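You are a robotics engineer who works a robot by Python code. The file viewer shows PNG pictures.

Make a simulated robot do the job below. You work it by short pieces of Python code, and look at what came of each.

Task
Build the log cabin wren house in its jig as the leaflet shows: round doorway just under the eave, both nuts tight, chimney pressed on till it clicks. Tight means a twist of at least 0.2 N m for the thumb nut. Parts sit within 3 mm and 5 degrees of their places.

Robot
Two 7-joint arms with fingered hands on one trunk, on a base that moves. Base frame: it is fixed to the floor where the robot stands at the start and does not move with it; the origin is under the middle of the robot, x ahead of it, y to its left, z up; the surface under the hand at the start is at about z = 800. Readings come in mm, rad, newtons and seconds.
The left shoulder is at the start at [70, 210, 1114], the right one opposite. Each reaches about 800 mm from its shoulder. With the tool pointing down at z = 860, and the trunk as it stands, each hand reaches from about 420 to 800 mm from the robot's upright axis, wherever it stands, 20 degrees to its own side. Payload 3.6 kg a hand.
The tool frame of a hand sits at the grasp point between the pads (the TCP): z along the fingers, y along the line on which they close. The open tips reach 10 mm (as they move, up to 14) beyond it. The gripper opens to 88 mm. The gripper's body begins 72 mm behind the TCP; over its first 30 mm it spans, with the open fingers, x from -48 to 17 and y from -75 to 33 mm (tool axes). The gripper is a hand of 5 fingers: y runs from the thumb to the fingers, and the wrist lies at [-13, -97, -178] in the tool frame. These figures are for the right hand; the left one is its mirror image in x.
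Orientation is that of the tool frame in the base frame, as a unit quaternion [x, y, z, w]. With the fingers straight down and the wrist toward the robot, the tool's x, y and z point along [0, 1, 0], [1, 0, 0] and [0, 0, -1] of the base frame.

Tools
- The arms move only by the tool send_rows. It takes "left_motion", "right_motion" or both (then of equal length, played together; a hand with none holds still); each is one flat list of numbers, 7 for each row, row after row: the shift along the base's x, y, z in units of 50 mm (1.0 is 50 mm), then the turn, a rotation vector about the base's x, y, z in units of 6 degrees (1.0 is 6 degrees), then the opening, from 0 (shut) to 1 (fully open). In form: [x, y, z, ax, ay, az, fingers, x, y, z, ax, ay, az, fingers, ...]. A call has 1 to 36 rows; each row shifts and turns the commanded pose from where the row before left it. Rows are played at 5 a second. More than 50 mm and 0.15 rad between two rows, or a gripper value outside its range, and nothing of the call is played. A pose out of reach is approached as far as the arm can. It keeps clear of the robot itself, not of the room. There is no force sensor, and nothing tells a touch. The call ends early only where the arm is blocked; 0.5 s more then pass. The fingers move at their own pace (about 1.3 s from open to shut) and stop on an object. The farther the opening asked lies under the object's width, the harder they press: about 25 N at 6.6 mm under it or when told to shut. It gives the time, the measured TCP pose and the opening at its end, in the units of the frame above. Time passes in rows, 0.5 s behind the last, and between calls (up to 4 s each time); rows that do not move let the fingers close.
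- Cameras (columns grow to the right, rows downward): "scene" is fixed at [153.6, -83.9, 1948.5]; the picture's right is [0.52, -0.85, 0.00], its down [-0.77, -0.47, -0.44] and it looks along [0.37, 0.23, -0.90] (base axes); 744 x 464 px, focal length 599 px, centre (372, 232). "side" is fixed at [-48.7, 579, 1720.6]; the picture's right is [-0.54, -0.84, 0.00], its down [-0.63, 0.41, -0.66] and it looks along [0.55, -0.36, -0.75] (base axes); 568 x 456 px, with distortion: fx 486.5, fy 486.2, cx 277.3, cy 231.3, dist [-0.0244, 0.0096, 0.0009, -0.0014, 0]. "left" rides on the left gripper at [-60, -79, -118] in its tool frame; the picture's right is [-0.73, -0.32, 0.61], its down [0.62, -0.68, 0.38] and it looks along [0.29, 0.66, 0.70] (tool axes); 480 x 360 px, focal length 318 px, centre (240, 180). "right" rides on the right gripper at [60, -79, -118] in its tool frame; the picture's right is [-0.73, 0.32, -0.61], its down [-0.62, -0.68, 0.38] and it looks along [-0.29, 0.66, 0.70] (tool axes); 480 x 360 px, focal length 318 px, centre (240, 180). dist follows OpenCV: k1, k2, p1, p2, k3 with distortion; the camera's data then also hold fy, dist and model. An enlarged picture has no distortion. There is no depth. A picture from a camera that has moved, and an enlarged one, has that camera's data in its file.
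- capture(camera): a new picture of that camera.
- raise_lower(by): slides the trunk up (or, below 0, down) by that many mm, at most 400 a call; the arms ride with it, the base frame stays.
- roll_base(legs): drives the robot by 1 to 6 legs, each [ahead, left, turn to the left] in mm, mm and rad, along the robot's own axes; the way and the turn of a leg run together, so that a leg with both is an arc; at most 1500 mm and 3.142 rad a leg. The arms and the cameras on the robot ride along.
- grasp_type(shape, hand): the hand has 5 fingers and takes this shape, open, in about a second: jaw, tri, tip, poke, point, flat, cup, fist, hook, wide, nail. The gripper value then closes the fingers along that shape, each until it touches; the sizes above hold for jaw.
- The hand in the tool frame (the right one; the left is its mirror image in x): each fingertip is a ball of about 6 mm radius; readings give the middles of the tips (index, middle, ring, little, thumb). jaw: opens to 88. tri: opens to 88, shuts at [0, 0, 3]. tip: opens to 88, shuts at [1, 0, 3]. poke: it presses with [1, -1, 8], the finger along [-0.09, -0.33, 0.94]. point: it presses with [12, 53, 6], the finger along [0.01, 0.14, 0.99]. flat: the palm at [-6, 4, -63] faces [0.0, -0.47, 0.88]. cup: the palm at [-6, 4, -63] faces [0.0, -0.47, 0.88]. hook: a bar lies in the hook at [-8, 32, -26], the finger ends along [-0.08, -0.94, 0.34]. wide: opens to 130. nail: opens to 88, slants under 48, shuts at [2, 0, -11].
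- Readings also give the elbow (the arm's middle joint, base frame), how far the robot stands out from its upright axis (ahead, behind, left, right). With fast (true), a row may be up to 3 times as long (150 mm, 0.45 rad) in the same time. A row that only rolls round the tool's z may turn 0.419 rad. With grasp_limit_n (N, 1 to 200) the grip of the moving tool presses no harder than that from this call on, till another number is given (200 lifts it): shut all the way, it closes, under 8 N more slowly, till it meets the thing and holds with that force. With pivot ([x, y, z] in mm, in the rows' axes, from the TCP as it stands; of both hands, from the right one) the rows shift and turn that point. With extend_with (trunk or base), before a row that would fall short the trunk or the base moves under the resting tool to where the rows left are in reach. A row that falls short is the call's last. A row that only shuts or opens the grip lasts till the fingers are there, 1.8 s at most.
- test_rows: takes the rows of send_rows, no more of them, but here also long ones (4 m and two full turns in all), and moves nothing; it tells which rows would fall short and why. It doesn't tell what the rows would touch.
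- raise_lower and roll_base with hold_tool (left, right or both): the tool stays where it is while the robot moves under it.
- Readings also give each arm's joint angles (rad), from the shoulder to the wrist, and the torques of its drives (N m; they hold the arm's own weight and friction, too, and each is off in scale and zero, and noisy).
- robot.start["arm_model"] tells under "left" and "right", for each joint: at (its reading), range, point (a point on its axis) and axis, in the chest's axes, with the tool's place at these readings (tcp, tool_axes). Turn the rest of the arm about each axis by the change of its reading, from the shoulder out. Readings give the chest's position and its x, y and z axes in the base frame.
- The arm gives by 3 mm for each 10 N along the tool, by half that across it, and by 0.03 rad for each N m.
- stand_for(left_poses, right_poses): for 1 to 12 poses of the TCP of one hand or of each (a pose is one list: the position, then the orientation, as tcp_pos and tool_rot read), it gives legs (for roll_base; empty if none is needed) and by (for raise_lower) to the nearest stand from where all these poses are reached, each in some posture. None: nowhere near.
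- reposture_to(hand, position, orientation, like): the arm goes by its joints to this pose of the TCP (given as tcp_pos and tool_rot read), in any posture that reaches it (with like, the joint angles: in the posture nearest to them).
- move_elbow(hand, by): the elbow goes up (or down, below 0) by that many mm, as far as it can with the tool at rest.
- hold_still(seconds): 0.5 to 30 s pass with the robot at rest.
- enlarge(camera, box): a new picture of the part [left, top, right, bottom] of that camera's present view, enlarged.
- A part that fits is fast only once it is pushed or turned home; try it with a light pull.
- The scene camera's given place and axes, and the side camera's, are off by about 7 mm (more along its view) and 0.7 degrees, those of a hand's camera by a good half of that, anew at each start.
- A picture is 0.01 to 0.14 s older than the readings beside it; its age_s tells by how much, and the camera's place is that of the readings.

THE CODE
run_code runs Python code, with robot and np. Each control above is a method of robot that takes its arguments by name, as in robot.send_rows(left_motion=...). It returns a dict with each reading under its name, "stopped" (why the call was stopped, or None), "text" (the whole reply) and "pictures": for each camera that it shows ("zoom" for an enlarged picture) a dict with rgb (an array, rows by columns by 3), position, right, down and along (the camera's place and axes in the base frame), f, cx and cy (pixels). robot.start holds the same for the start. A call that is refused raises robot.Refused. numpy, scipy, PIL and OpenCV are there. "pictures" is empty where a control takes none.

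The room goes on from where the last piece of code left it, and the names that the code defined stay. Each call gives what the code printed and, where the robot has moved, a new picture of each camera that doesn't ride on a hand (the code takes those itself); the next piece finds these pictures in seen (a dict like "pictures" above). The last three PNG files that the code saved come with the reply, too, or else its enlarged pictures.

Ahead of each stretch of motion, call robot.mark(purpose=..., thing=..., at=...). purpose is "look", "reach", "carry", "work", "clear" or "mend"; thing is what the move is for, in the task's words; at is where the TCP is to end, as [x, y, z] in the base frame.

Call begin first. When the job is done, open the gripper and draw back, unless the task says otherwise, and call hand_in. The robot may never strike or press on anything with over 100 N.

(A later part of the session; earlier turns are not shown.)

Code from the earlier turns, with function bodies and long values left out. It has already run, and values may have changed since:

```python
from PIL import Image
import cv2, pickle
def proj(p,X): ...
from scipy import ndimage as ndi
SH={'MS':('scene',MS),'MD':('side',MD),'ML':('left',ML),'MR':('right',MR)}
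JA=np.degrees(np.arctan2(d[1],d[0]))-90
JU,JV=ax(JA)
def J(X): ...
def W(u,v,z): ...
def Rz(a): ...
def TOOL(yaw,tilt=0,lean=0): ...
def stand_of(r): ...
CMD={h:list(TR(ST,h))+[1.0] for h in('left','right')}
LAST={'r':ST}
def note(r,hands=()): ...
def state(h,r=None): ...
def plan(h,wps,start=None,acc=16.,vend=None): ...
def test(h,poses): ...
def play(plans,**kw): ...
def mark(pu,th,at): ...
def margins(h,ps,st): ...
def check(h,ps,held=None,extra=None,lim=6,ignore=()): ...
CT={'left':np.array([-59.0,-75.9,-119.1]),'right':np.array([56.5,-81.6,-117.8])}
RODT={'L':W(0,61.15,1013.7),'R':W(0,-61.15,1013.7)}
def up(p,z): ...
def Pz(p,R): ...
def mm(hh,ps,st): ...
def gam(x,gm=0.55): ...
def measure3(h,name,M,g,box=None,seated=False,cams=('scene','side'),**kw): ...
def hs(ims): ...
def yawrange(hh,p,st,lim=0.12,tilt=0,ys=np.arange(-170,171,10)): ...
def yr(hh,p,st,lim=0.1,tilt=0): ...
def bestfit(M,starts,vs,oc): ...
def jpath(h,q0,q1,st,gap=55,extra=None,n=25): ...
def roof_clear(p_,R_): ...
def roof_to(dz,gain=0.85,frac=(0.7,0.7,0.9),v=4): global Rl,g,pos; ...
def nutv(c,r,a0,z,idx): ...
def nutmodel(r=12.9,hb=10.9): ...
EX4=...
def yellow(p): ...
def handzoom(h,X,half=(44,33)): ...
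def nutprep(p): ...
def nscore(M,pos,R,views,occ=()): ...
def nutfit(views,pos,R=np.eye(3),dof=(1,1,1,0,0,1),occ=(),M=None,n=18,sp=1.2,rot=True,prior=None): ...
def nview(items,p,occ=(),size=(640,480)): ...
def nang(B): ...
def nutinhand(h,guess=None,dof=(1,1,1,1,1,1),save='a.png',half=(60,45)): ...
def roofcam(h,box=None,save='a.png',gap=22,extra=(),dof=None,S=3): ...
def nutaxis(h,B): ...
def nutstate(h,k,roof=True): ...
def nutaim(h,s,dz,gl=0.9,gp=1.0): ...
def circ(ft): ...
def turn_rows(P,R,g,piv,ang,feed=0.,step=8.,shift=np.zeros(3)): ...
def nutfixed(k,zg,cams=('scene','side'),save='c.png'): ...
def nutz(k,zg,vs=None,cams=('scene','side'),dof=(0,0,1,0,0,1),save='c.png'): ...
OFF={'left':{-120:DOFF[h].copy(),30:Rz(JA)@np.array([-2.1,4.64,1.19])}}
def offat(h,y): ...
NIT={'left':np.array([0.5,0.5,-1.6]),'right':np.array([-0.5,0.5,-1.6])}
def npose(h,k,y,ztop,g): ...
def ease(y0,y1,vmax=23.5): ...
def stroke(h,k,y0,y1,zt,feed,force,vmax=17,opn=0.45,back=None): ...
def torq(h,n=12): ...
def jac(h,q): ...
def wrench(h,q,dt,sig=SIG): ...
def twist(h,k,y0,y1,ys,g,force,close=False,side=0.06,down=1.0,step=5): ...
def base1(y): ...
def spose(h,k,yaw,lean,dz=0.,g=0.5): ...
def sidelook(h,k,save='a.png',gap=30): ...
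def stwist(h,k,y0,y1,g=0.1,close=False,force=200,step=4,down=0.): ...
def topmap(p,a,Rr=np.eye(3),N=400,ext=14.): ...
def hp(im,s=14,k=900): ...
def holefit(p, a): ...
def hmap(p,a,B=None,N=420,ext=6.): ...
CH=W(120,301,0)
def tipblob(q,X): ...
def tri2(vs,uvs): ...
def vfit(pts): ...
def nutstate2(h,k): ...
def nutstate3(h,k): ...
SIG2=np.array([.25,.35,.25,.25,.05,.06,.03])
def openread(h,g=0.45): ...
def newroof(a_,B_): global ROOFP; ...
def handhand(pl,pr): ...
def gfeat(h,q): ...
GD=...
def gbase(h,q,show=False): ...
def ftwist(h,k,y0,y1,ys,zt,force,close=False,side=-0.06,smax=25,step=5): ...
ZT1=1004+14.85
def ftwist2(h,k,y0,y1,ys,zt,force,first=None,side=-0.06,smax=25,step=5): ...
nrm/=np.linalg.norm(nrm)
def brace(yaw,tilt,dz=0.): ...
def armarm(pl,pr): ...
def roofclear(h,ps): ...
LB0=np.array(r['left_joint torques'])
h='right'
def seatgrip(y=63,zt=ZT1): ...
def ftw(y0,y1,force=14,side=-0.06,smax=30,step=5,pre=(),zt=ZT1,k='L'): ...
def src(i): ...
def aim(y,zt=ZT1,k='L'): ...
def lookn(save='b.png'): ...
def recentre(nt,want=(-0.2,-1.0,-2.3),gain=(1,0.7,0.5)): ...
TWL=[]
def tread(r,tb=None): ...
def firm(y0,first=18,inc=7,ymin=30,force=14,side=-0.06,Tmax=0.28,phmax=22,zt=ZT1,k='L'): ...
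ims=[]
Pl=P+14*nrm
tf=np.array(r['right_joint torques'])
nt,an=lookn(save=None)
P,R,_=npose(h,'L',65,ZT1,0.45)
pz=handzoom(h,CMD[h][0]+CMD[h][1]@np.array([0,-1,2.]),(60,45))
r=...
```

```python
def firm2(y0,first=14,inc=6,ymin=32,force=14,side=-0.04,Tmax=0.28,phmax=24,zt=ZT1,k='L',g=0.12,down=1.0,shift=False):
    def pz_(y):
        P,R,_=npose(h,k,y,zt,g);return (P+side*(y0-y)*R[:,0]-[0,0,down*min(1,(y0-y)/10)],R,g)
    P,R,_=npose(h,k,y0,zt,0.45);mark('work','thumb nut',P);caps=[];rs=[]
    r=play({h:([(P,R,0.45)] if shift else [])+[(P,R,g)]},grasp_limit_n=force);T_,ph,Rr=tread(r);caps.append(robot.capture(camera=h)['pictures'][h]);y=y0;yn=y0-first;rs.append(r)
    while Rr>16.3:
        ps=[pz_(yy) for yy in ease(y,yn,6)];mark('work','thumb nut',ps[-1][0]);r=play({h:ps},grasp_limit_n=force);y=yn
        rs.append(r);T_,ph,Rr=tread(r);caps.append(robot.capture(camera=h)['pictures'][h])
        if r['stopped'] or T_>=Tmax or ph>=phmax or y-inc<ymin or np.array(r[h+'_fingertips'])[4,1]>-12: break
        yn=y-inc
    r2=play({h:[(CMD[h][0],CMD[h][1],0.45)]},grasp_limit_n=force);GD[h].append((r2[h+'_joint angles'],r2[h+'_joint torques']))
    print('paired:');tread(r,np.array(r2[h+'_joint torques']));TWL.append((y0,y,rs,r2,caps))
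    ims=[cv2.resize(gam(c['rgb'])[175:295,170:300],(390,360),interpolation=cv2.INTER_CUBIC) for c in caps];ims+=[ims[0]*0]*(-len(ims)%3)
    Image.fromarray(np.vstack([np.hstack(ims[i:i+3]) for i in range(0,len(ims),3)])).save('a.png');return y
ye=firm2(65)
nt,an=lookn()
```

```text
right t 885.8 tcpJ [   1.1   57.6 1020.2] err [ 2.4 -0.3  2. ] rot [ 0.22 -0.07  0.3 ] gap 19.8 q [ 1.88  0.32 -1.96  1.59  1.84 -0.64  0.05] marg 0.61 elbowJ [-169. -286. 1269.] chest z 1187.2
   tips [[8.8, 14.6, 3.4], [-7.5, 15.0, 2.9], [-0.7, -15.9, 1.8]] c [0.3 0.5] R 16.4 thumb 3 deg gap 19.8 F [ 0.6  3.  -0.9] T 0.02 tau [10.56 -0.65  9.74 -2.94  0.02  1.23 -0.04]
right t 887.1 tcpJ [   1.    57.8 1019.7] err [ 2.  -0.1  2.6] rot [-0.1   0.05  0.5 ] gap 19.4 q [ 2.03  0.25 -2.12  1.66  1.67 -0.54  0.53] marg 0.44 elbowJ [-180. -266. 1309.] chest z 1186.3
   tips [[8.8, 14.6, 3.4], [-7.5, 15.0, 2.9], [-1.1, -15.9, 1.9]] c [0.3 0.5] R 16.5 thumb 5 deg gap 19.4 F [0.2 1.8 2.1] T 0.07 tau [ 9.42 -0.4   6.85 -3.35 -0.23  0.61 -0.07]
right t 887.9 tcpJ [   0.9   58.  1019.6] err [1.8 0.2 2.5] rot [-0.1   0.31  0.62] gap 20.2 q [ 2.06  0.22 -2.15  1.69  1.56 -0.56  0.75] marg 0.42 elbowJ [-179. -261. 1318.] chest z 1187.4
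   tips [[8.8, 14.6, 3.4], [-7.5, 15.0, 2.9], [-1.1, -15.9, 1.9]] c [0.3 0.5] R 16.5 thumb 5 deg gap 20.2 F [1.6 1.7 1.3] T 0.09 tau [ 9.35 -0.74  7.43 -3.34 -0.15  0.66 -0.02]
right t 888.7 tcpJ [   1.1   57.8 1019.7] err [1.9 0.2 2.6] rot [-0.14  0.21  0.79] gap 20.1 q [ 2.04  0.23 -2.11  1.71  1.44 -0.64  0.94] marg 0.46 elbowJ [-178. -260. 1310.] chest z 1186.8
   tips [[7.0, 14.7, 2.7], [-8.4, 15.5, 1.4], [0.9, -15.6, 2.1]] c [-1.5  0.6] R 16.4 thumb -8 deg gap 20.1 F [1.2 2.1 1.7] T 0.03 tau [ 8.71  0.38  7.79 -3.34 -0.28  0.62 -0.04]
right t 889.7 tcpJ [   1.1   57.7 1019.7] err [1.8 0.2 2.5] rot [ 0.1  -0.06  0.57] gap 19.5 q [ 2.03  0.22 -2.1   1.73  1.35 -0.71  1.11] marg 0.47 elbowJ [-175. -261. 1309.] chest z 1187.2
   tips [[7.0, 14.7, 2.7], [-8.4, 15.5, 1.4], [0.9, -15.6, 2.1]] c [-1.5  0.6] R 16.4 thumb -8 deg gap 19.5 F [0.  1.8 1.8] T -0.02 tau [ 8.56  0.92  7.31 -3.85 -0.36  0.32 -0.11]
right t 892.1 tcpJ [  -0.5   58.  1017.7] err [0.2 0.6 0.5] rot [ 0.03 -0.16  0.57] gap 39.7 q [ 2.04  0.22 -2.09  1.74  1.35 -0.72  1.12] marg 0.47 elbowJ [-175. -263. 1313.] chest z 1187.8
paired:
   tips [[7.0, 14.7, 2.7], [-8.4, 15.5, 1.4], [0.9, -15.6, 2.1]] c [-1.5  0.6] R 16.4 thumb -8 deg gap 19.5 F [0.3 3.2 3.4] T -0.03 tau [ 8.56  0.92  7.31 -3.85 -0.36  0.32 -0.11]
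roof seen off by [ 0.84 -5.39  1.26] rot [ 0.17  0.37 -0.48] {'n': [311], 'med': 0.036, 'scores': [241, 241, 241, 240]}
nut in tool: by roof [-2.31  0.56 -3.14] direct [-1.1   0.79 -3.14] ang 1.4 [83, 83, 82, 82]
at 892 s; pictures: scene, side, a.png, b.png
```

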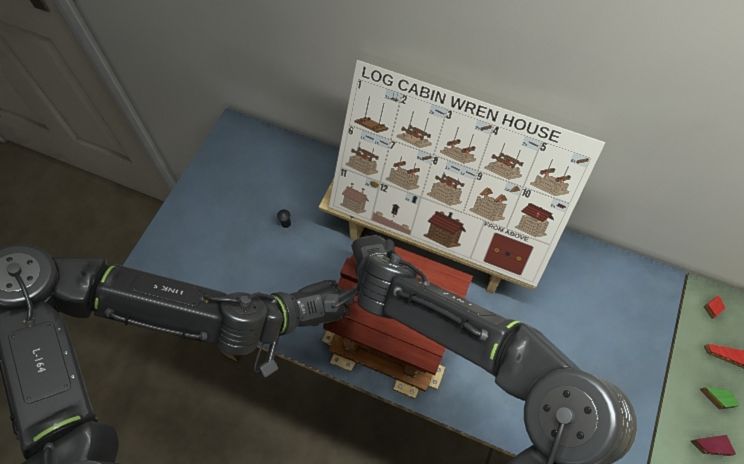

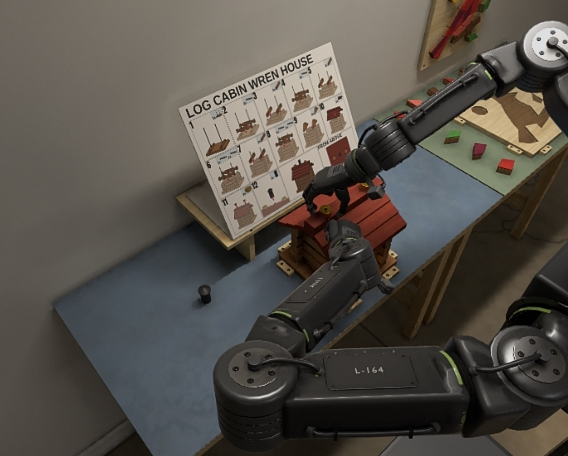

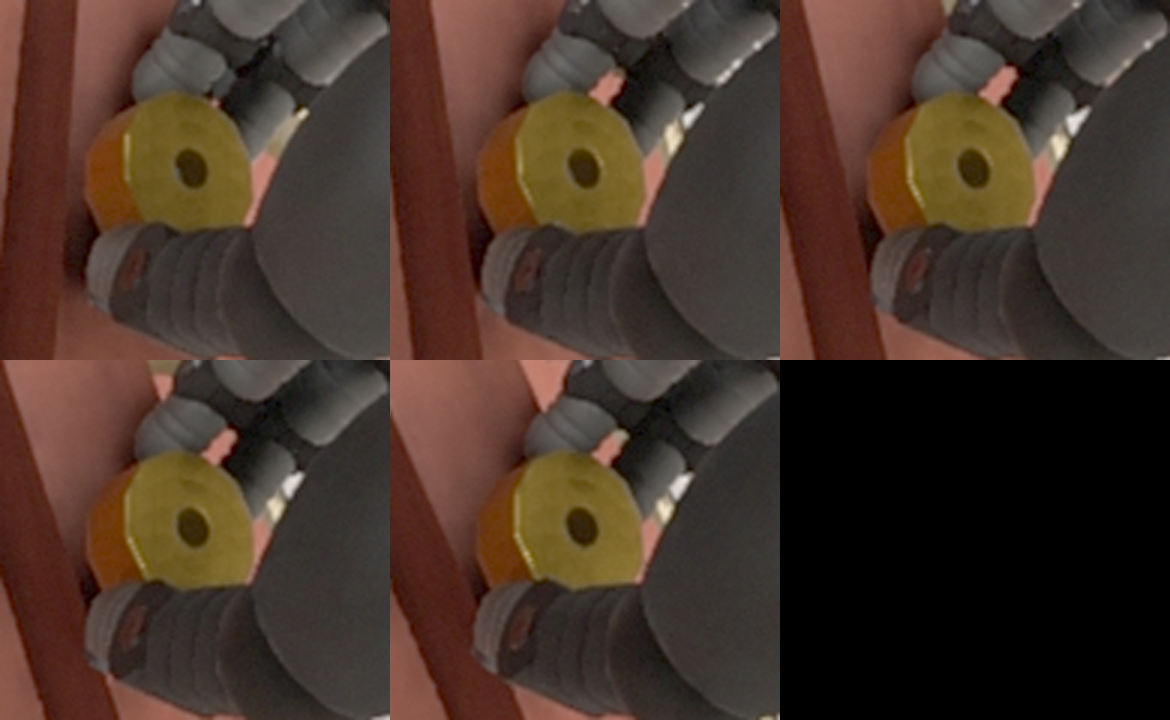

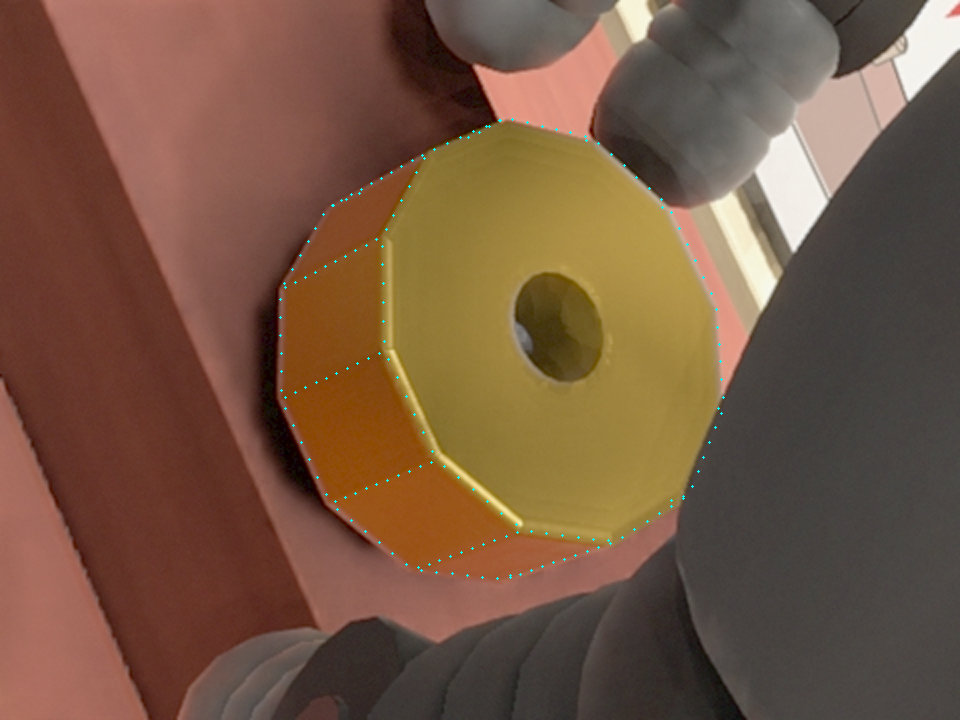

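```python
st=stand_of(LAST['r'])
print('right range',yr('right',up(RODT['L'],1016),st))
print([(y,round(mm('right',[npose('right','L',y,ZT1,0)],st),2)) for y in range(-20,171,15)])
print(CH,J(CH))
hl='left';P,R,g_=CMD[hl]
pl_=plan(hl,[dict(p=P+28*nrm+10*JV,v=25,b=15),dict(p=W(-45,200,1000),R=TOOL(-40,8,10),g=0.3,b=50),dict(p=W(70,292,945),R=TOOL(-10),g=0.5,b=40),dict(p=up(CH,878),R=TOOL(0),g=0.5,v=30)])
print(check(hl,pl_,extra=EX4),margins(hl,pl_,st),roofclear(hl,pl_),[handhand(x,CMD['right']) for x in pl_[:6]])
```

```text
right range -40..120
[(-20, np.float64(0.26)), (-5, np.float64(0.35)), (10, np.float64(0.42)), (25, np.float64(0.51)), (40, np.float64(0.58)), (55, np.float64(0.67)), (70, np.float64(0.66)), (85, np.float64(0.63)), (100, np.float64(0.46)), (115, np.float64(0.25)), (130, np.float64(0.06)), (145, np.float64(-0.18)), (160, -1)]
[560.956 380.752   0.   ] [120. 301.   0.]
13 rows; every row is in reach ; near {'chim': (30, 'thumb'), 'ridge': (32, 'fing'), 'roof1': (3, 'fing'), 'roof2': (7, 'thumb'), 'roof3': (18, 'thumb')} margin 0.1
False 0.14/50/j4 0.10/50/j4 0.13/50/j4 0.19/65/j4 0.28/72/j4 0.40/80/j4 0.54/95/j4 0.60/95/j6 0.65/102/j3 0.68/102/j6 0.70/102/j6 0.71/102/j6 0.72/102/j6 {'flange': 93, 'palm': 48, 'cam': 99, 'brk': 99, 'thumb': 18, 'fing': 15, 'ring': 28} [30, 40, 53, 71, 87, 104]
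at 892 s; pictures: scene, side
```

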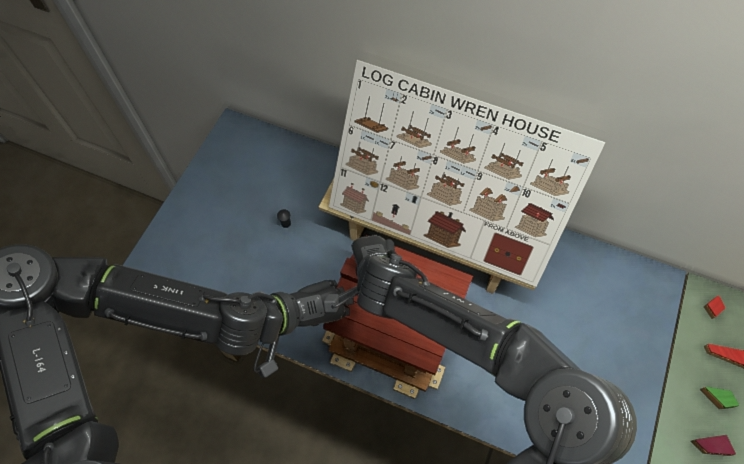

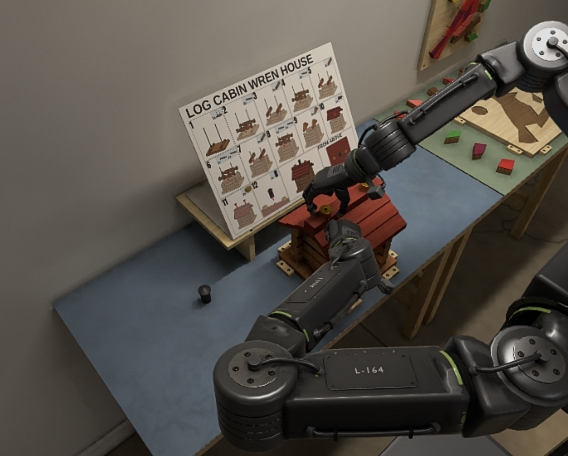

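```python
SHAPE={-34:np.array([0.,1.8,0.8]),33:np.zeros(3),70:np.zeros(3),112:np.array([1.4,0.8,-0.7])}
def cyaw(): return np.degrees(np.arctan2(CMD[h][1][1,1],CMD[h][1][0,1]))-JA
def setoff(nt,k='L',zt=ZT1):
    y=cyaw();a=CMD[h][0]+CMD[h][1]@np.array(nt);OFF[h]=dict(SHAPE);d=a-up(RODT[k],zt)-offat(h,y);OFF[h]={yy:v+d for yy,v in SHAPE.items()};print('OFF',(Rz(JA).T@offat(h,y)).round(2))
NIT['right']=np.array([-0.1,-0.5,-2.2]);setoff(nt+[-0.3,0,0.3])
y0=cyaw();pr_=[tuple(CMD[h])]*3+[npose(h,'L',y,ZT1,0.45) for y in ease(y0,106,14)]
print(test(h,pr_),[handhand(a,b) for a,b in zip(pl_,pr_)])
mark('reach','thumb nut',pr_[-1][0]);r=play({hl:pl_,h:pr_},grasp_limit_n=8);GD[h].append((r[h+'_joint angles'],r[h+'_joint torques']))
nt,an=lookn()
o=nutz('L',ZT1,dof=(1,1,1,0,0,1));o2=nutz('R',1004+15.4,dof=(1,1,1,0,0,1),save='a.png')
```

```text
OFF [ 1.14 -4.54  1.15]
every row is in reach [30, 40, 53, 70, 80, 94, 117, 132, 129, 125]
left t 895.2 tcpJ [125.9 299.7 877.2] err [ 5.9 -1.3 -0.8] rot [ 0.2   0.47 -0.1 ] gap 42.4 q [ 1.57  0.81 -2.01  1.32  1.19 -0.63  0.81] marg 0.56 elbowJ [-226.  409. 1172.] chest z 1184.7
right t 895.2 tcpJ [   0.8   58.8 1019.7] err [-1.   1.2  2.5] rot [-0.24  0.1   0.33] gap 39.7 q [ 1.62  0.23 -1.62  1.21  2.15 -1.17 -0.99] marg 0.25 elbowJ [-150. -254. 1201.] chest z 1184.7
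roof seen off by [ 1.7  -5.87  0.89] rot [-0.59  0.04 -0.68] {'n': [570], 'med': 0.088, 'scores': [426, 426, 426, 426]}
nut in tool: by roof [ 0.36 -2.11 -1.91] direct [ 0.54 -1.55 -1.91] ang 29.8 [113, 113, 113, 113]
nut top above ridge 15.54 ang 0.5 uv [ 1.   60.36] ['19.07/0/98', '28.37/28/55'] {'n': [140, 68], 'med': 0.082, 'sc': [146, 146, 140, 139]} lean [0. 0.]
nut top above ridge 15.36 ang 23.0 uv [  0.95 -61.85] ['11.45/22/106', '20.64/23/133'] {'n': [143, 165], 'med': 0.084, 'sc': [225, 225, 225, 224]} lean [0. 0.]
at 895 s; pictures: scene, side, b.png, c.png, a.png
```

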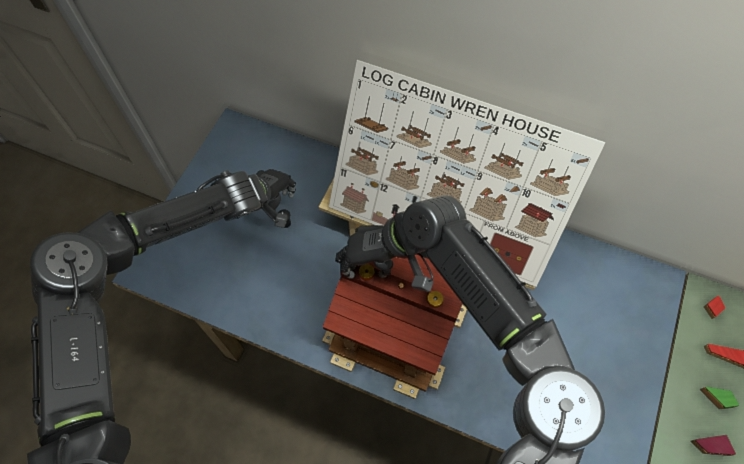

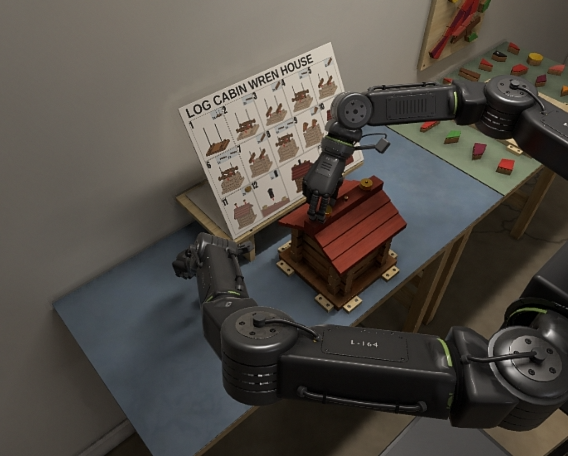

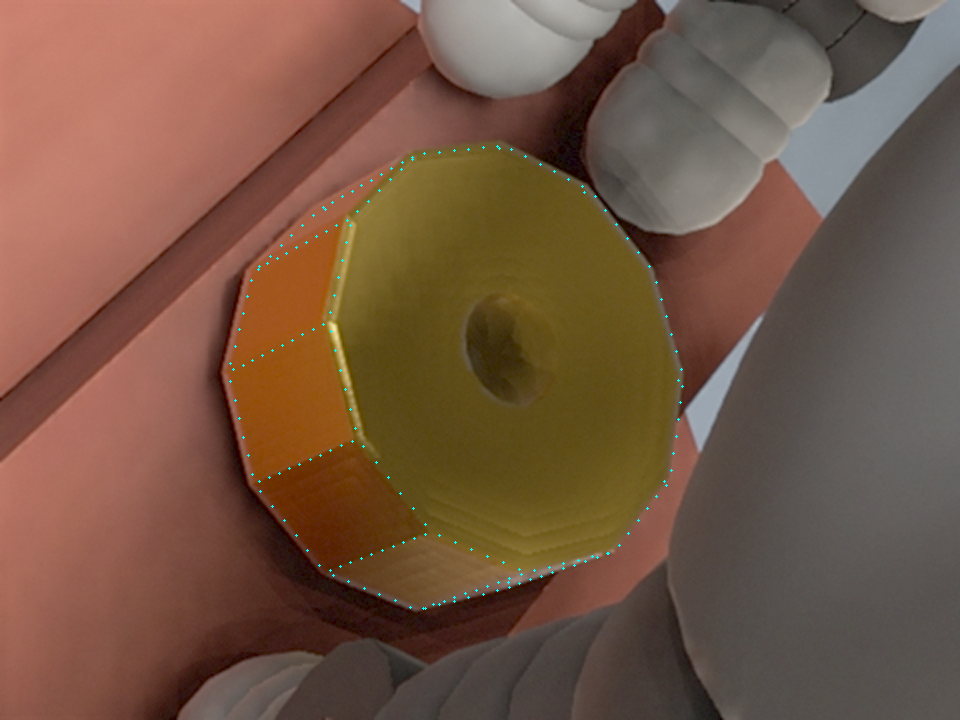

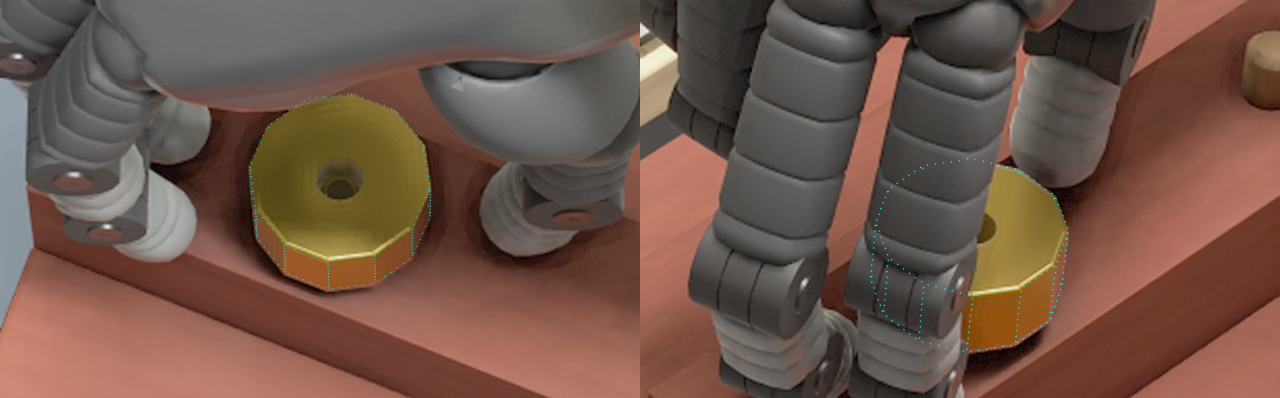

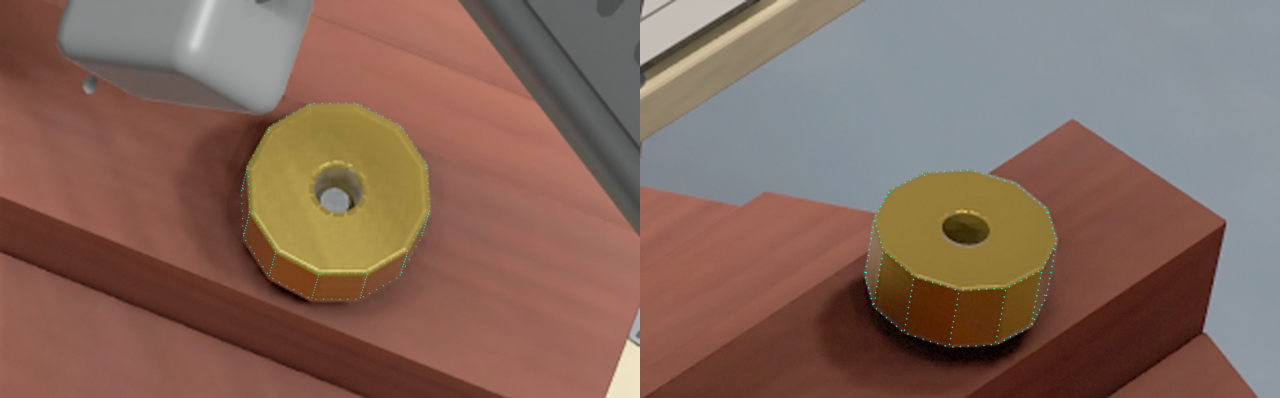

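```python
def runseat(y0,yend=-28,force=14,g=0.12,k='L',zt=ZT1,big=16,small=6,Tmax=0.29,phmax=25,down=1.0,side=-0.04):
    lag=[0.]
    def pz_(y,l):
        P,R,_=npose(h,k,y,zt,g);return (P+side*l*R[:,0]-[0,0,down*min(1,(y0-y)/10)],R,g)
    ps=[npose(h,k,y,zt,0.45) for y in ease(cyaw(),y0,20)];P,R,_=ps[-1];ps.append((P,R,g));caps=[];rs=[];y=y0;inc=big;l=0.
    while True:
        yn=max(y-inc,yend);ln=l+(y-yn if inc==small else 0)
        ys=ease(y,yn,9);ps+=[pz_(yy,l+(ln-l)*(y-yy)/(y-yn)) for yy in ys];mark('work','thumb nut',ps[-1][0]);r=play({h:ps},grasp_limit_n=force);y=yn;l=ln;ps=[]
        rs.append(r);print('  yaw %.0f'%y,end='');T_,ph,Rr=tread(r);caps.append(robot.capture(camera=h)['pictures'][h])
        if r['stopped'] or T_>=Tmax or ph>=phmax or Rr<15 or y<=yend or l>=24: break
        if T_>0.14 or ph>11: inc=small
        elif T_<0.08 and ph<7: inc=big;l=0
    r2=play({h:[(CMD[h][0],CMD[h][1],0.45)]},grasp_limit_n=force);GD[h].append((r2[h+'_joint angles'],r2[h+'_joint torques']))
    print('paired:');tread(r,np.array(r2[h+'_joint torques']));TWL.append((y0,y,rs,r2,caps))
    ims=[cv2.resize(gam(c['rgb'])[175:295,170:300],(325,300),interpolation=cv2.INTER_CUBIC) for c in caps];ims+=[ims[0]*0]*(-len(ims)%4)
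    Image.fromarray(np.vstack([np.hstack(ims[i:i+4]) for i in range(0,len(ims),4)])).save('a.png');return y
SHAPE[112]=SHAPE[112]+Rz(JA)@np.array([-0.2,-1.0,0]);setoff(nt)
print(test(h,[npose(h,'L',y,ZT1,0.45) for y in ease(106,92,20)]+[npose(h,'L',y,ZT1,0.12) for y in ease(92,-28,9)]))
_st=state
def state(h,r=None): pass
ye=runseat(92)
state=_st;state(h)
nt,an=lookn()
```

```text
OFF [ 2.1  -5.22  0.26]
every row is in reach
  yaw 76   tips [[8.0, 14.2, 3.3], [-7.2, 16.8, 3.0], [-1.6, -16.0, 1.6]] c [-2.1  0.8] R 16.8 thumb -2 deg gap 18.7 F [-1.   2.   1.3] T 0.08 tau [10.53 -1.08  8.34 -2.39 -0.18  0.8  -0.09]
  yaw 60   tips [[8.0, 14.2, 3.3], [-7.1, 14.9, 3.2], [-1.7, -16.8, 2.2]] c [-0.2 -0.2] R 16.6 thumb 5 deg gap 18.8 F [ 0.1  2.6 -0.4] T 0.05 tau [10.71 -0.52  8.88 -3.09 -0.2   1.05 -0.06]
  yaw 44   tips [[8.0, 14.2, 3.3], [-7.1, 14.9, 3.2], [-1.5, -15.8, 1.4]] c [-0.2  0.3] R 16.1 thumb 5 deg gap 18.7 F [-1.9 -0.2 -1.2] T 0.15 tau [10.46  1.18  7.42 -4.44 -0.43  0.06 -0.08]
  yaw 38   tips [[8.0, 14.2, 3.3], [-7.1, 14.9, 3.2], [0.8, -15.8, 1.4]] c [-0.2  0.3] R 16.1 thumb -4 deg gap 18.7 F [-3.   1.8 -0.8] T 0.13 tau [10.23  1.58  7.11 -6.09 -0.51 -0.13 -0.1 ]
  yaw 32   tips [[8.0, 14.4, 3.1], [-7.1, 14.9, 3.2], [0.8, -15.8, 1.4]] c [-0.   0.4] R 16.2 thumb -3 deg gap 18.5 F [-3.   1.9 -1.1] T 0.13 tau [ 9.86  3.02  7.67 -5.58 -0.64 -0.18 -0.05]
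  yaw 26   tips [[8.9, 14.6, 3.1], [-7.1, 14.9, 3.2], [0.8, -15.8, 1.4]] c [0.6 0.5] R 16.3 thumb -1 deg gap 18.5 F [-2.7  2.3 -0.6] T 0.11 tau [10.05  2.05  7.32 -5.37 -0.73 -0.3  -0.08]
  yaw 20   tips [[7.0, 13.3, 3.0], [-8.7, 14.6, 2.9], [0.1, -16.4, 2.6]] c [-2.  -0.3] R 16.3 thumb -8 deg gap 18.6 F [-3.8 -1.2 -1.5] T 0.22 tau [10.15  2.22  6.57 -4.15 -0.47 -0.82 -0.07]
paired:
   tips [[7.0, 13.3, 3.0], [-8.7, 14.6, 2.9], [0.1, -16.4, 2.6]] c [-2.  -0.3] R 16.3 thumb -8 deg gap 18.6 F [-3.6 -1.  -0.9] T 0.24 tau [10.15  2.22  6.57 -4.15 -0.47 -0.82 -0.07]
right t 905.5 tcpJ [   0.8   58.1 1017.7] err [-0.6  2.   1. ] rot [-0.27  0.22  0.44] gap 39.3 q [ 2.    0.19 -2.03  1.74  1.26 -0.92  1.37] marg 0.50 elbowJ [-174. -248. 1305.] chest z 1187.8
roof seen off by [ 0.37 -5.71  0.7 ] rot [ 0.13  0.32 -0.68] {'n': [551], 'med': 0.059, 'scores': [453, 453, 452, 452]}
nut in tool: by roof [-0.33 -0.78 -3.03] direct [ 0.54 -0.9  -3.03] ang 28.7 [96, 95, 95, 94]
at 906 s; pictures: scene, side, a.png, b.png
```

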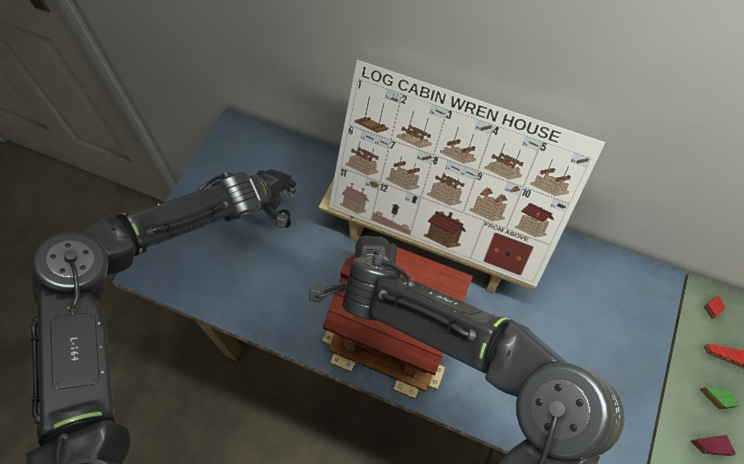

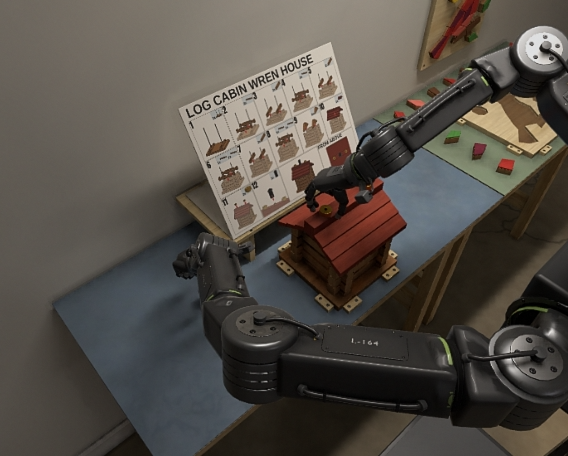

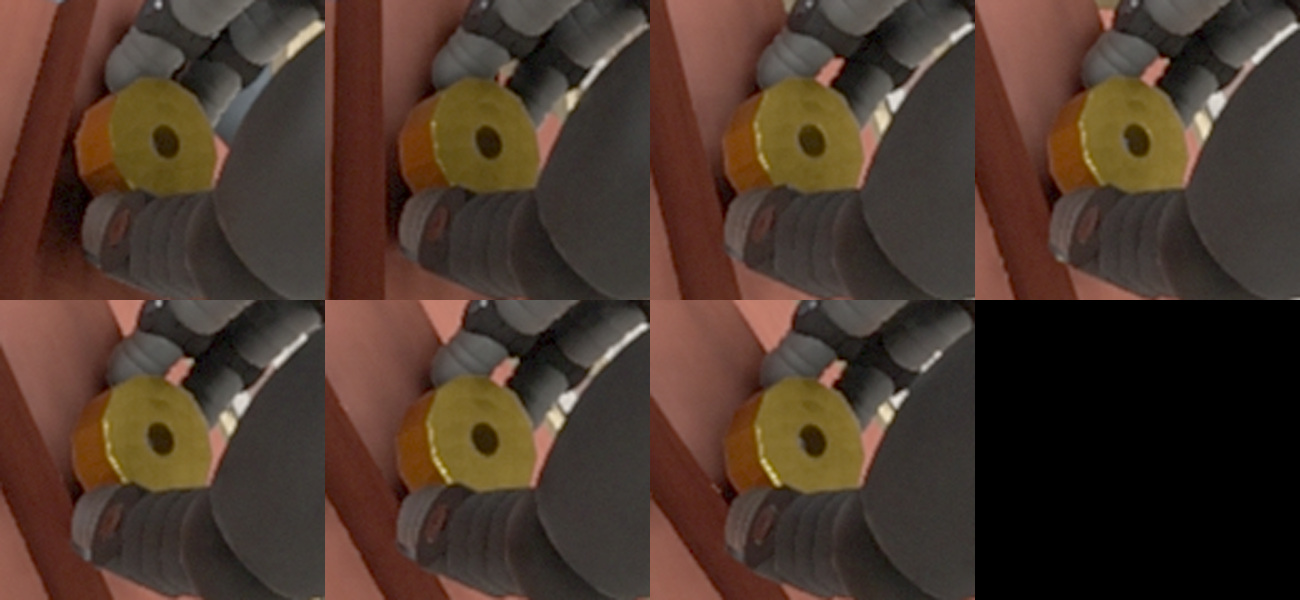

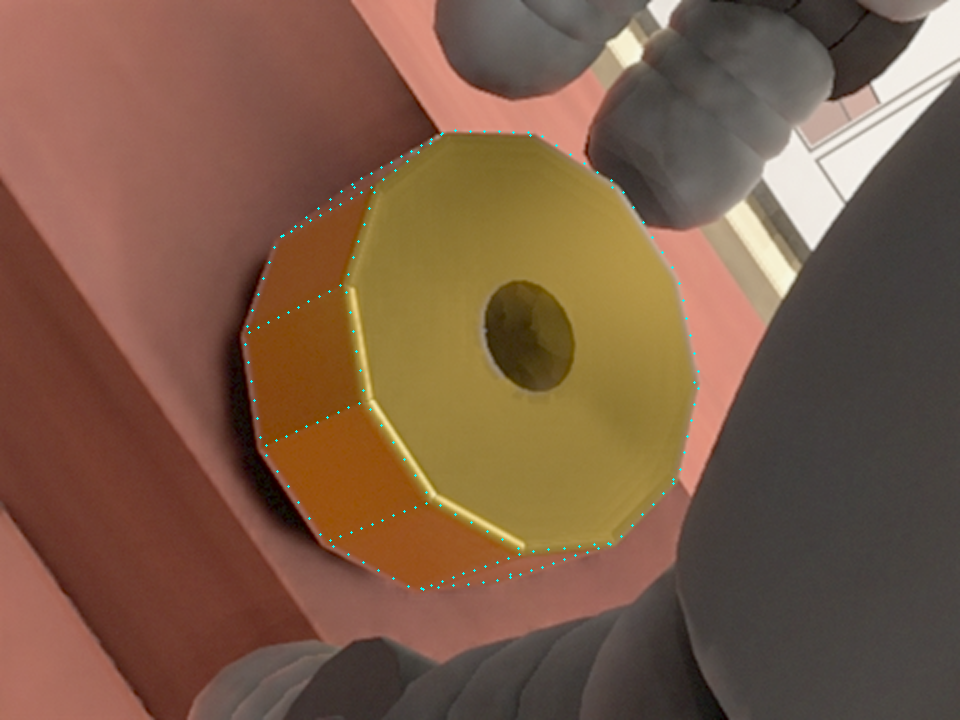

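```python
def tighten(y0,yend=-28,force=14,g=0.12,k='L',zt=ZT1,first=12,inc=7,Tmax=0.34,phmax=24,down=1.0,side=-0.04,smax=24):
    def pz_(y):
        P,R,_=npose(h,k,y,zt,g);return (P+side*min(smax,y0-y)*R[:,0]-[0,0,down*min(1,(y0-y)/10)],R,g)
    ps=[npose(h,k,y,zt,0.45) for y in ease(cyaw(),y0,20)] if abs(cyaw()-y0)>0.5 else [npose(h,k,y0,zt,0.45)]
    P,R,_=ps[-1];ps.append((P,R,g));caps=[];rs=[];y=y0;d=first
    while True:
        yn=max(y-d,yend);ps+=[pz_(yy) for yy in ease(y,yn,7)];mark('work','thumb nut',ps[-1][0]);r=play({h:ps},grasp_limit_n=force);y=yn;ps=[];d=inc
        rs.append(r);print('  yaw %.0f'%y,end='');T_,ph,Rr=tread(r);caps.append(handzoom(h,CMD[h][0]+CMD[h][1]@np.array([0,-1,2.]),(60,45)))
        if r['stopped'] or T_>=Tmax or ph>=phmax or Rr<15 or y<=yend: break
    r2=play({h:[(CMD[h][0],CMD[h][1],0.45)]},grasp_limit_n=force);GD[h].append((r2[h+'_joint angles'],r2[h+'_joint torques']))
    print('paired:');tread(r,np.array(r2[h+'_joint torques']));TWL.append((y0,y,rs,r2,caps))
    ims=[cv2.resize(gam(c['rgb']),(400,300),interpolation=cv2.INTER_CUBIC) for c in caps];ims+=[ims[0]*0]*(-len(ims)%3)
    Image.fromarray(np.vstack([np.hstack(ims[i:i+3]) for i in range(0,len(ims),3)])).save('a.png');return y
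setoff(nt+[-0.3,0,0.3])
def state(h,r=None): pass
ye=tighten(61,yend=5)
state=_st;state(h)
nt,an=lookn()
```

```text
OFF [ 0.86 -5.24  0.54]
  yaw 49   tips [[8.3, 14.6, 3.0], [-7.3, 16.5, 2.1], [-2.2, -15.8, 1.5]] c [-1.3  0.9] R 16.7 thumb 3 deg gap 20.1 F [-2.8 -0.4 -0.3] T 0.13 tau [10.44  1.16  7.27 -4.37 -0.47  0.03 -0.11]
  yaw 42   tips [[8.3, 14.6, 3.0], [-7.3, 16.5, 2.1], [-2.2, -15.8, 1.5]] c [-1.3  0.9] R 16.7 thumb 3 deg gap 20.1 F [-2.7  0.9 -0.3] T 0.22 tau [10.29  1.86  7.39 -4.35 -0.59  0.   -0.01]
  yaw 35   tips [[7.4, 16.1, 3.3], [-7.3, 16.5, 2.1], [-1.3, -15.2, 2.6]] c [-0.4  1.4] R 16.6 thumb 3 deg gap 19.9 F [-1.9  0.1 -1.7] T 0.19 tau [10.18  1.34  8.17 -4.9  -0.4  -0.12 -0.03]
  yaw 28   tips [[7.3, 16.2, 3.3], [-6.1, 14.2, 2.2], [-0.4, -16.5, 1.8]] c [ 2.9 -0. ] R 16.8 thumb 11 deg gap 19.2 F [ 1.4 -0.6 -0.9] T 0.22 tau [ 9.68 -0.2   8.34 -3.36 -0.16  0.24  0.07]
  yaw 21   tips [[7.3, 16.2, 3.3], [-6.1, 14.2, 2.2], [-0.7, -14.7, 1.9]] c [2.7 0.9] R 16.0 thumb 12 deg gap 19.3 F [ 2.8 -1.7  0.5] T 0.10 tau [ 8.56 -0.08  8.53 -1.81 -0.02  0.54  0.04]
  yaw 14   tips [[7.9, 16.7, 2.8], [-6.1, 14.2, 2.2], [1.2, -15.3, 2.4]] c [3.5 0.9] R 16.4 thumb 8 deg gap 19.5 F [ 3.1 -0.   1.2] T 0.08 tau [ 8.6  -0.73  8.26 -3.08 -0.16  0.54  0.02]
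  yaw 7   tips [[7.8, 15.5, 2.8], [-8.6, 14.6, 2.5], [5.0, -14.7, 2.2]] c [0.4 1. ] R 16.3 thumb -16 deg gap 18.5 F [-2.3 -0.6  0.9] T 0.17 tau [ 8.99  2.12  6.15 -3.21 -0.27 -0.57 -0.03]
  yaw 5   tips [[6.4, 15.6, 2.8], [-7.7, 15.4, 2.3], [2.7, -15.9, 2.2]] c [-0.4  0.4] R 16.6 thumb -11 deg gap 19.7 F [-5.  -0.8  1.3] T 0.24 tau [ 8.83  2.3   5.02 -3.59 -0.18 -1.25 -0.11]
paired:
   tips [[6.4, 15.6, 2.8], [-7.7, 15.4, 2.3], [2.7, -15.9, 2.2]] c [-0.4  0.4] R 16.6 thumb -11 deg gap 19.7 F [-4.9 -0.8  1.6] T 0.25 tau [ 8.83  2.3   5.02 -3.59 -0.18 -1.25 -0.11]
right t 916.8 tcpJ [  -0.1   58.1 1015.9] err [-1.2  2.5 -0.5] rot [-0.39  0.42  0.34] gap 38.7 q [ 1.98  0.13 -2.    1.71  1.25 -1.11  1.62] marg 0.31 elbowJ [-169. -230. 1300.] chest z 1186.6
roof seen off by [-0.1  -4.95  2.27] rot [-0.16  0.45 -0.88] {'n': [698], 'med': 0.097, 'scores': [593, 591, 587, 586]}
nut in tool: by roof [ 0.8  -0.48 -4.57] direct [ 1.24 -0.93 -4.57] ang 22.7 [95, 95, 94, 94]
at 917 s; pictures: scene, side, a.png, b.png
```

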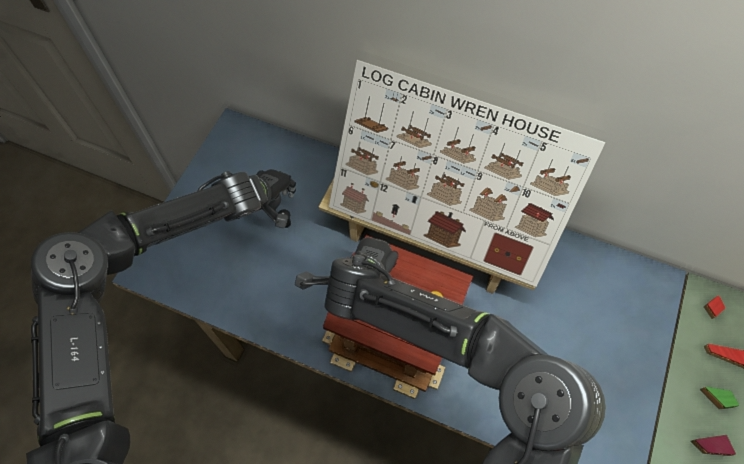

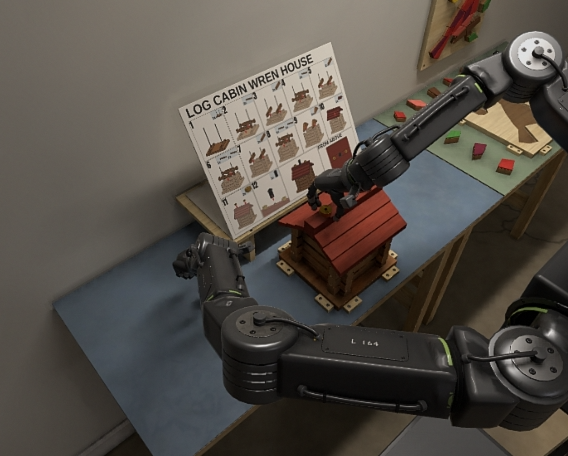

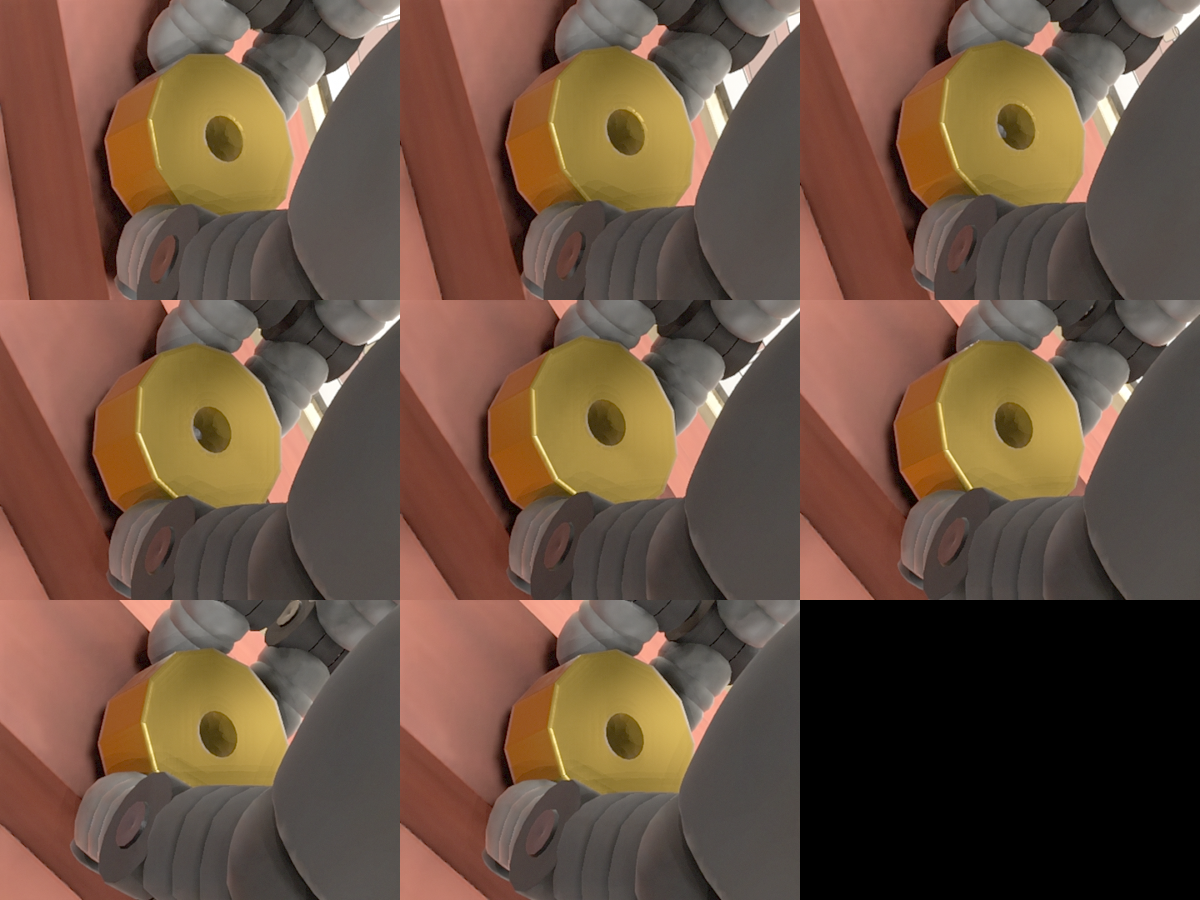

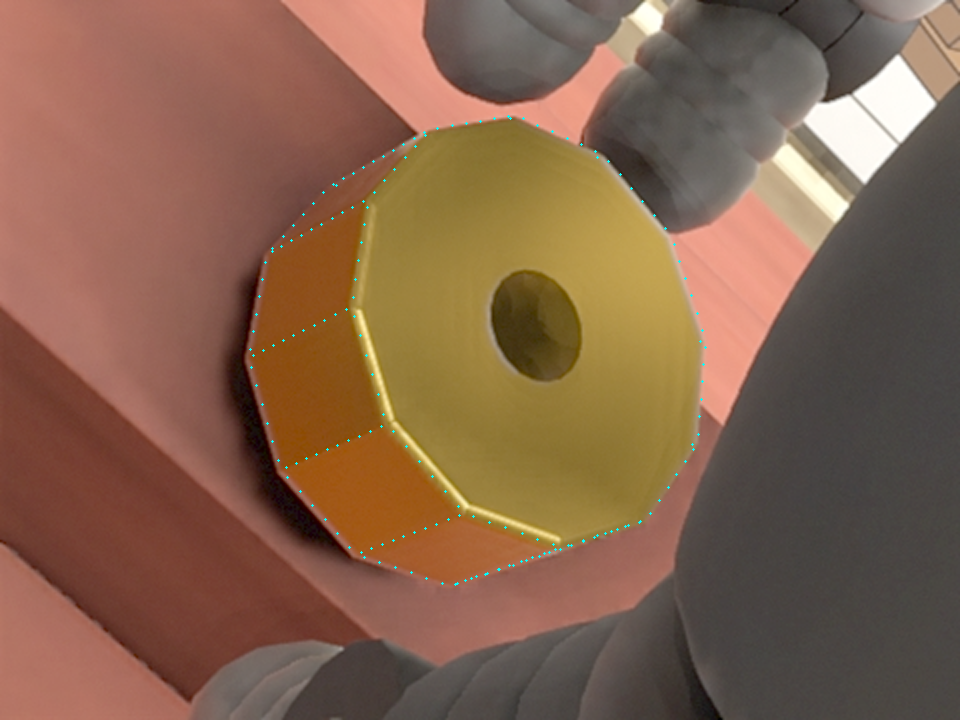

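```python
y0_,y1_,rs,r2,caps=TWL[-1];ys=[49,42,35,28,21,14,7,5]
def gripang(pz,y,rr=None):
    R=TOOL(y);P=pz['position']-R@CT[h]
    nutprep(pz);a=cv2.GaussianBlur(pz['rgb'],(0,0),1.2).astype(np.float32)+1
    grey=((a.max(2)-a.min(2))/a.max(2)<0.16)&(a.max(2)>15);pz['ex']=ndi.binary_dilation(ndi.binary_opening(grey,iterations=2),iterations=3).astype(np.uint8)
    a_,B_,info=nutfit([pz],P+R@np.array([0.3,0,-2.3]),dof=(1,1,1,0,0,1),sp=0.8,n=14);return nang(B_),(R.T@(a_-P)).round(1),info['sc']
for y,pz in zip(ys,caps): print(y,gripang(pz,y))
o=nutz('L',ZT1,dof=(1,1,1,0,0,1))
```

```text
49 (np.float64(29.76847934356925), array([-1.9,  3.5,  1.3]), [85, 85, 85, 84])
42 (np.float64(29.734145311123473), array([-0.4,  2.9, -1.1]), [80, 79, 79, 79])
35 (np.float64(26.49179550746046), array([ 0.8,  3. , -0.6]), [73, 72, 69, 69])
28 (np.float64(11.525925875409907), array([0.7, 3. , 1. ]), [71, 71, 69, 67])
21 (np.float64(1.2319681476357545), array([ 2.4,  2.7, -0.1]), [77, 77, 77, 76])
14 (np.float64(19.685574794674817), array([ 2.7,  0.3, -3.7]), [76, 75, 75, 72])
7 (np.float64(18.821892605793174), array([ 0.4,  1.1, -1.6]), [54, 53, 53, 52])
5 (np.float64(20.047976892162726), array([ 0. ,  0.8, -2.2]), [57, 56, 55, 55])
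nut top above ridge 11.29 ang 22.8 uv [ 3.74 57.57] ['11.29/23/109'] {'n': [135], 'med': 0.047, 'sc': [109, 108, 108, 108]} lean [0. 0.]
at 917 s; pictures: c.png
```

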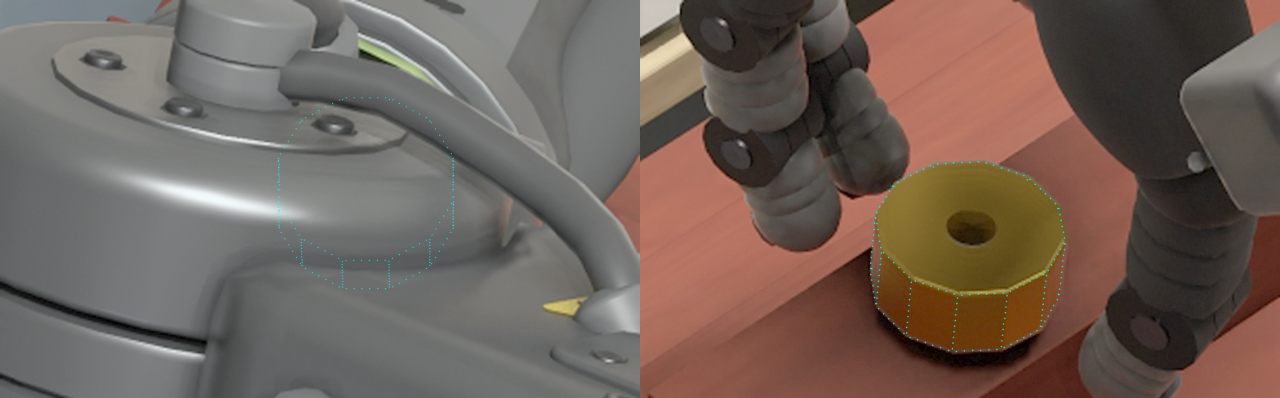

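```python
def holecentre(pz,R,P,z=-2.3):
    # rectified view of the nut top in tool axes (x right, y up)
    N=360;ext=18.;g_=np.linspace(-ext,ext,N);Xg,Yg=np.meshgrid(g_,-g_);X=P+np.c_[Xg.ravel(),Yg.ravel(),np.full(N*N,z)]@R.T
    uv=proj(pz,X).astype(np.float32)-0.5;im=cv2.remap(pz['rgb'],uv[:,0].reshape(N,N),uv[:,1].reshape(N,N),cv2.INTER_CUBIC);return im,Xg,Yg
def nutphase(pz,y,z=-2.3):
    R=TOOL(y);P=pz['position']-R@CT[h];im,Xg,Yg=holecentre(pz,R,P,z);f=cv2.GaussianBlur(im,(0,0),1.0).astype(np.float32)+4
    L=np.log(f);E=np.sqrt(sum(cv2.Sobel(L[...,c],cv2.CV_32F,1,0)**2+cv2.Sobel(L[...,c],cv2.CV_32F,0,1)**2 for c in range(3)));E=np.minimum(E,np.percentile(E,97))
    def sc(x):
        cx,cy,ap,ph=x;o=[]
        for k in range(-4,7):
            a=np.radians(ph+30*k);t=np.linspace(-1,1,9)*ap*np.tan(np.radians(15))*0.92
            px=cx+ap*np.cos(a)-t*np.sin(a);py=cy+ap*np.sin(a)+t*np.cos(a)
            if -50<=ph+30*k<=190: o.append(ndi.map_coordinates(E,[(18-py)*359/36,(px+18)*359/36],order=1).mean())
        return np.mean(o)
    g=f[...,1];m=(np.hypot(Xg-0.3,Yg-0.5)<6.5);thr=(np.percentile(g[m],8)+np.percentile(g[m],75))/2;lab,n=ndi.label((g<thr)&m);i=np.argmax(np.bincount(lab.ravel())[1:])+1;hm=ndi.binary_fill_holes(lab==i);c0=np.array([Xg[hm].mean(),Yg[hm].mean()])
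    from scipy.optimize import minimize
    res=[]
    for ph in range(0,30,3):
        for ap in (12.2,12.6):
            s=minimize(lambda x:-sc(x)+0.02*np.sum((x[:2]-c0)**2),np.r_[c0,ap,ph],method='Nelder-Mead',options=dict(initial_simplex=np.r_[c0,ap,ph]+np.vstack([np.zeros(4),np.diag([.25,.25,.2,2])]),xatol=0.02,fatol=1e-3));res.append((s.fun,s.x))
    res.sort(key=lambda t:t[0]);x=res[0][1];vis=gam(im).copy()
    for k in range(12):
        a=np.radians(x[3]+15+30*k);rr=x[2]/np.cos(np.radians(15));cv2.circle(vis,(int((x[0]+rr*np.cos(a)+18)*359/36),int((18-x[1]-rr*np.sin(a))*359/36)),3,(0,255,255),1)
    lag=(-x[3]+15)%30-15;return lag,x[:3],vis
ims=[]
for y,pz in zip(ys,caps):
    lag,c,vis=nutphase(pz,y);print(y,'lag %.1f'%lag,c.round(2),'nut ang %.1f'%((y+lag)%30));ims.append(vis)
Image.fromarray(np.vstack([np.hstack(ims[:4]),np.hstack(ims[4:])])).save('a.png')
```

```text
49 lag 10.6 [-0.37  0.67 12.41] nut ang 29.6
42 lag -14.4 [-0.03  1.62 12.57] nut ang 27.6
35 lag -10.9 [ 1.36  1.44 12.48] nut ang 24.1
28 lag -5.4 [ 1.95  0.14 12.53] nut ang 22.6
21 lag 0.3 [ 3.4   0.72 12.58] nut ang 21.3
14 lag 7.6 [ 1.83  1.04 12.71] nut ang 21.6
7 lag 14.2 [ 0.46  0.18 12.72] nut ang 21.2
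5 lag -13.9 [-0.23  0.4  12.75] nut ang 21.1
at 917 s; pictures: a.png
```

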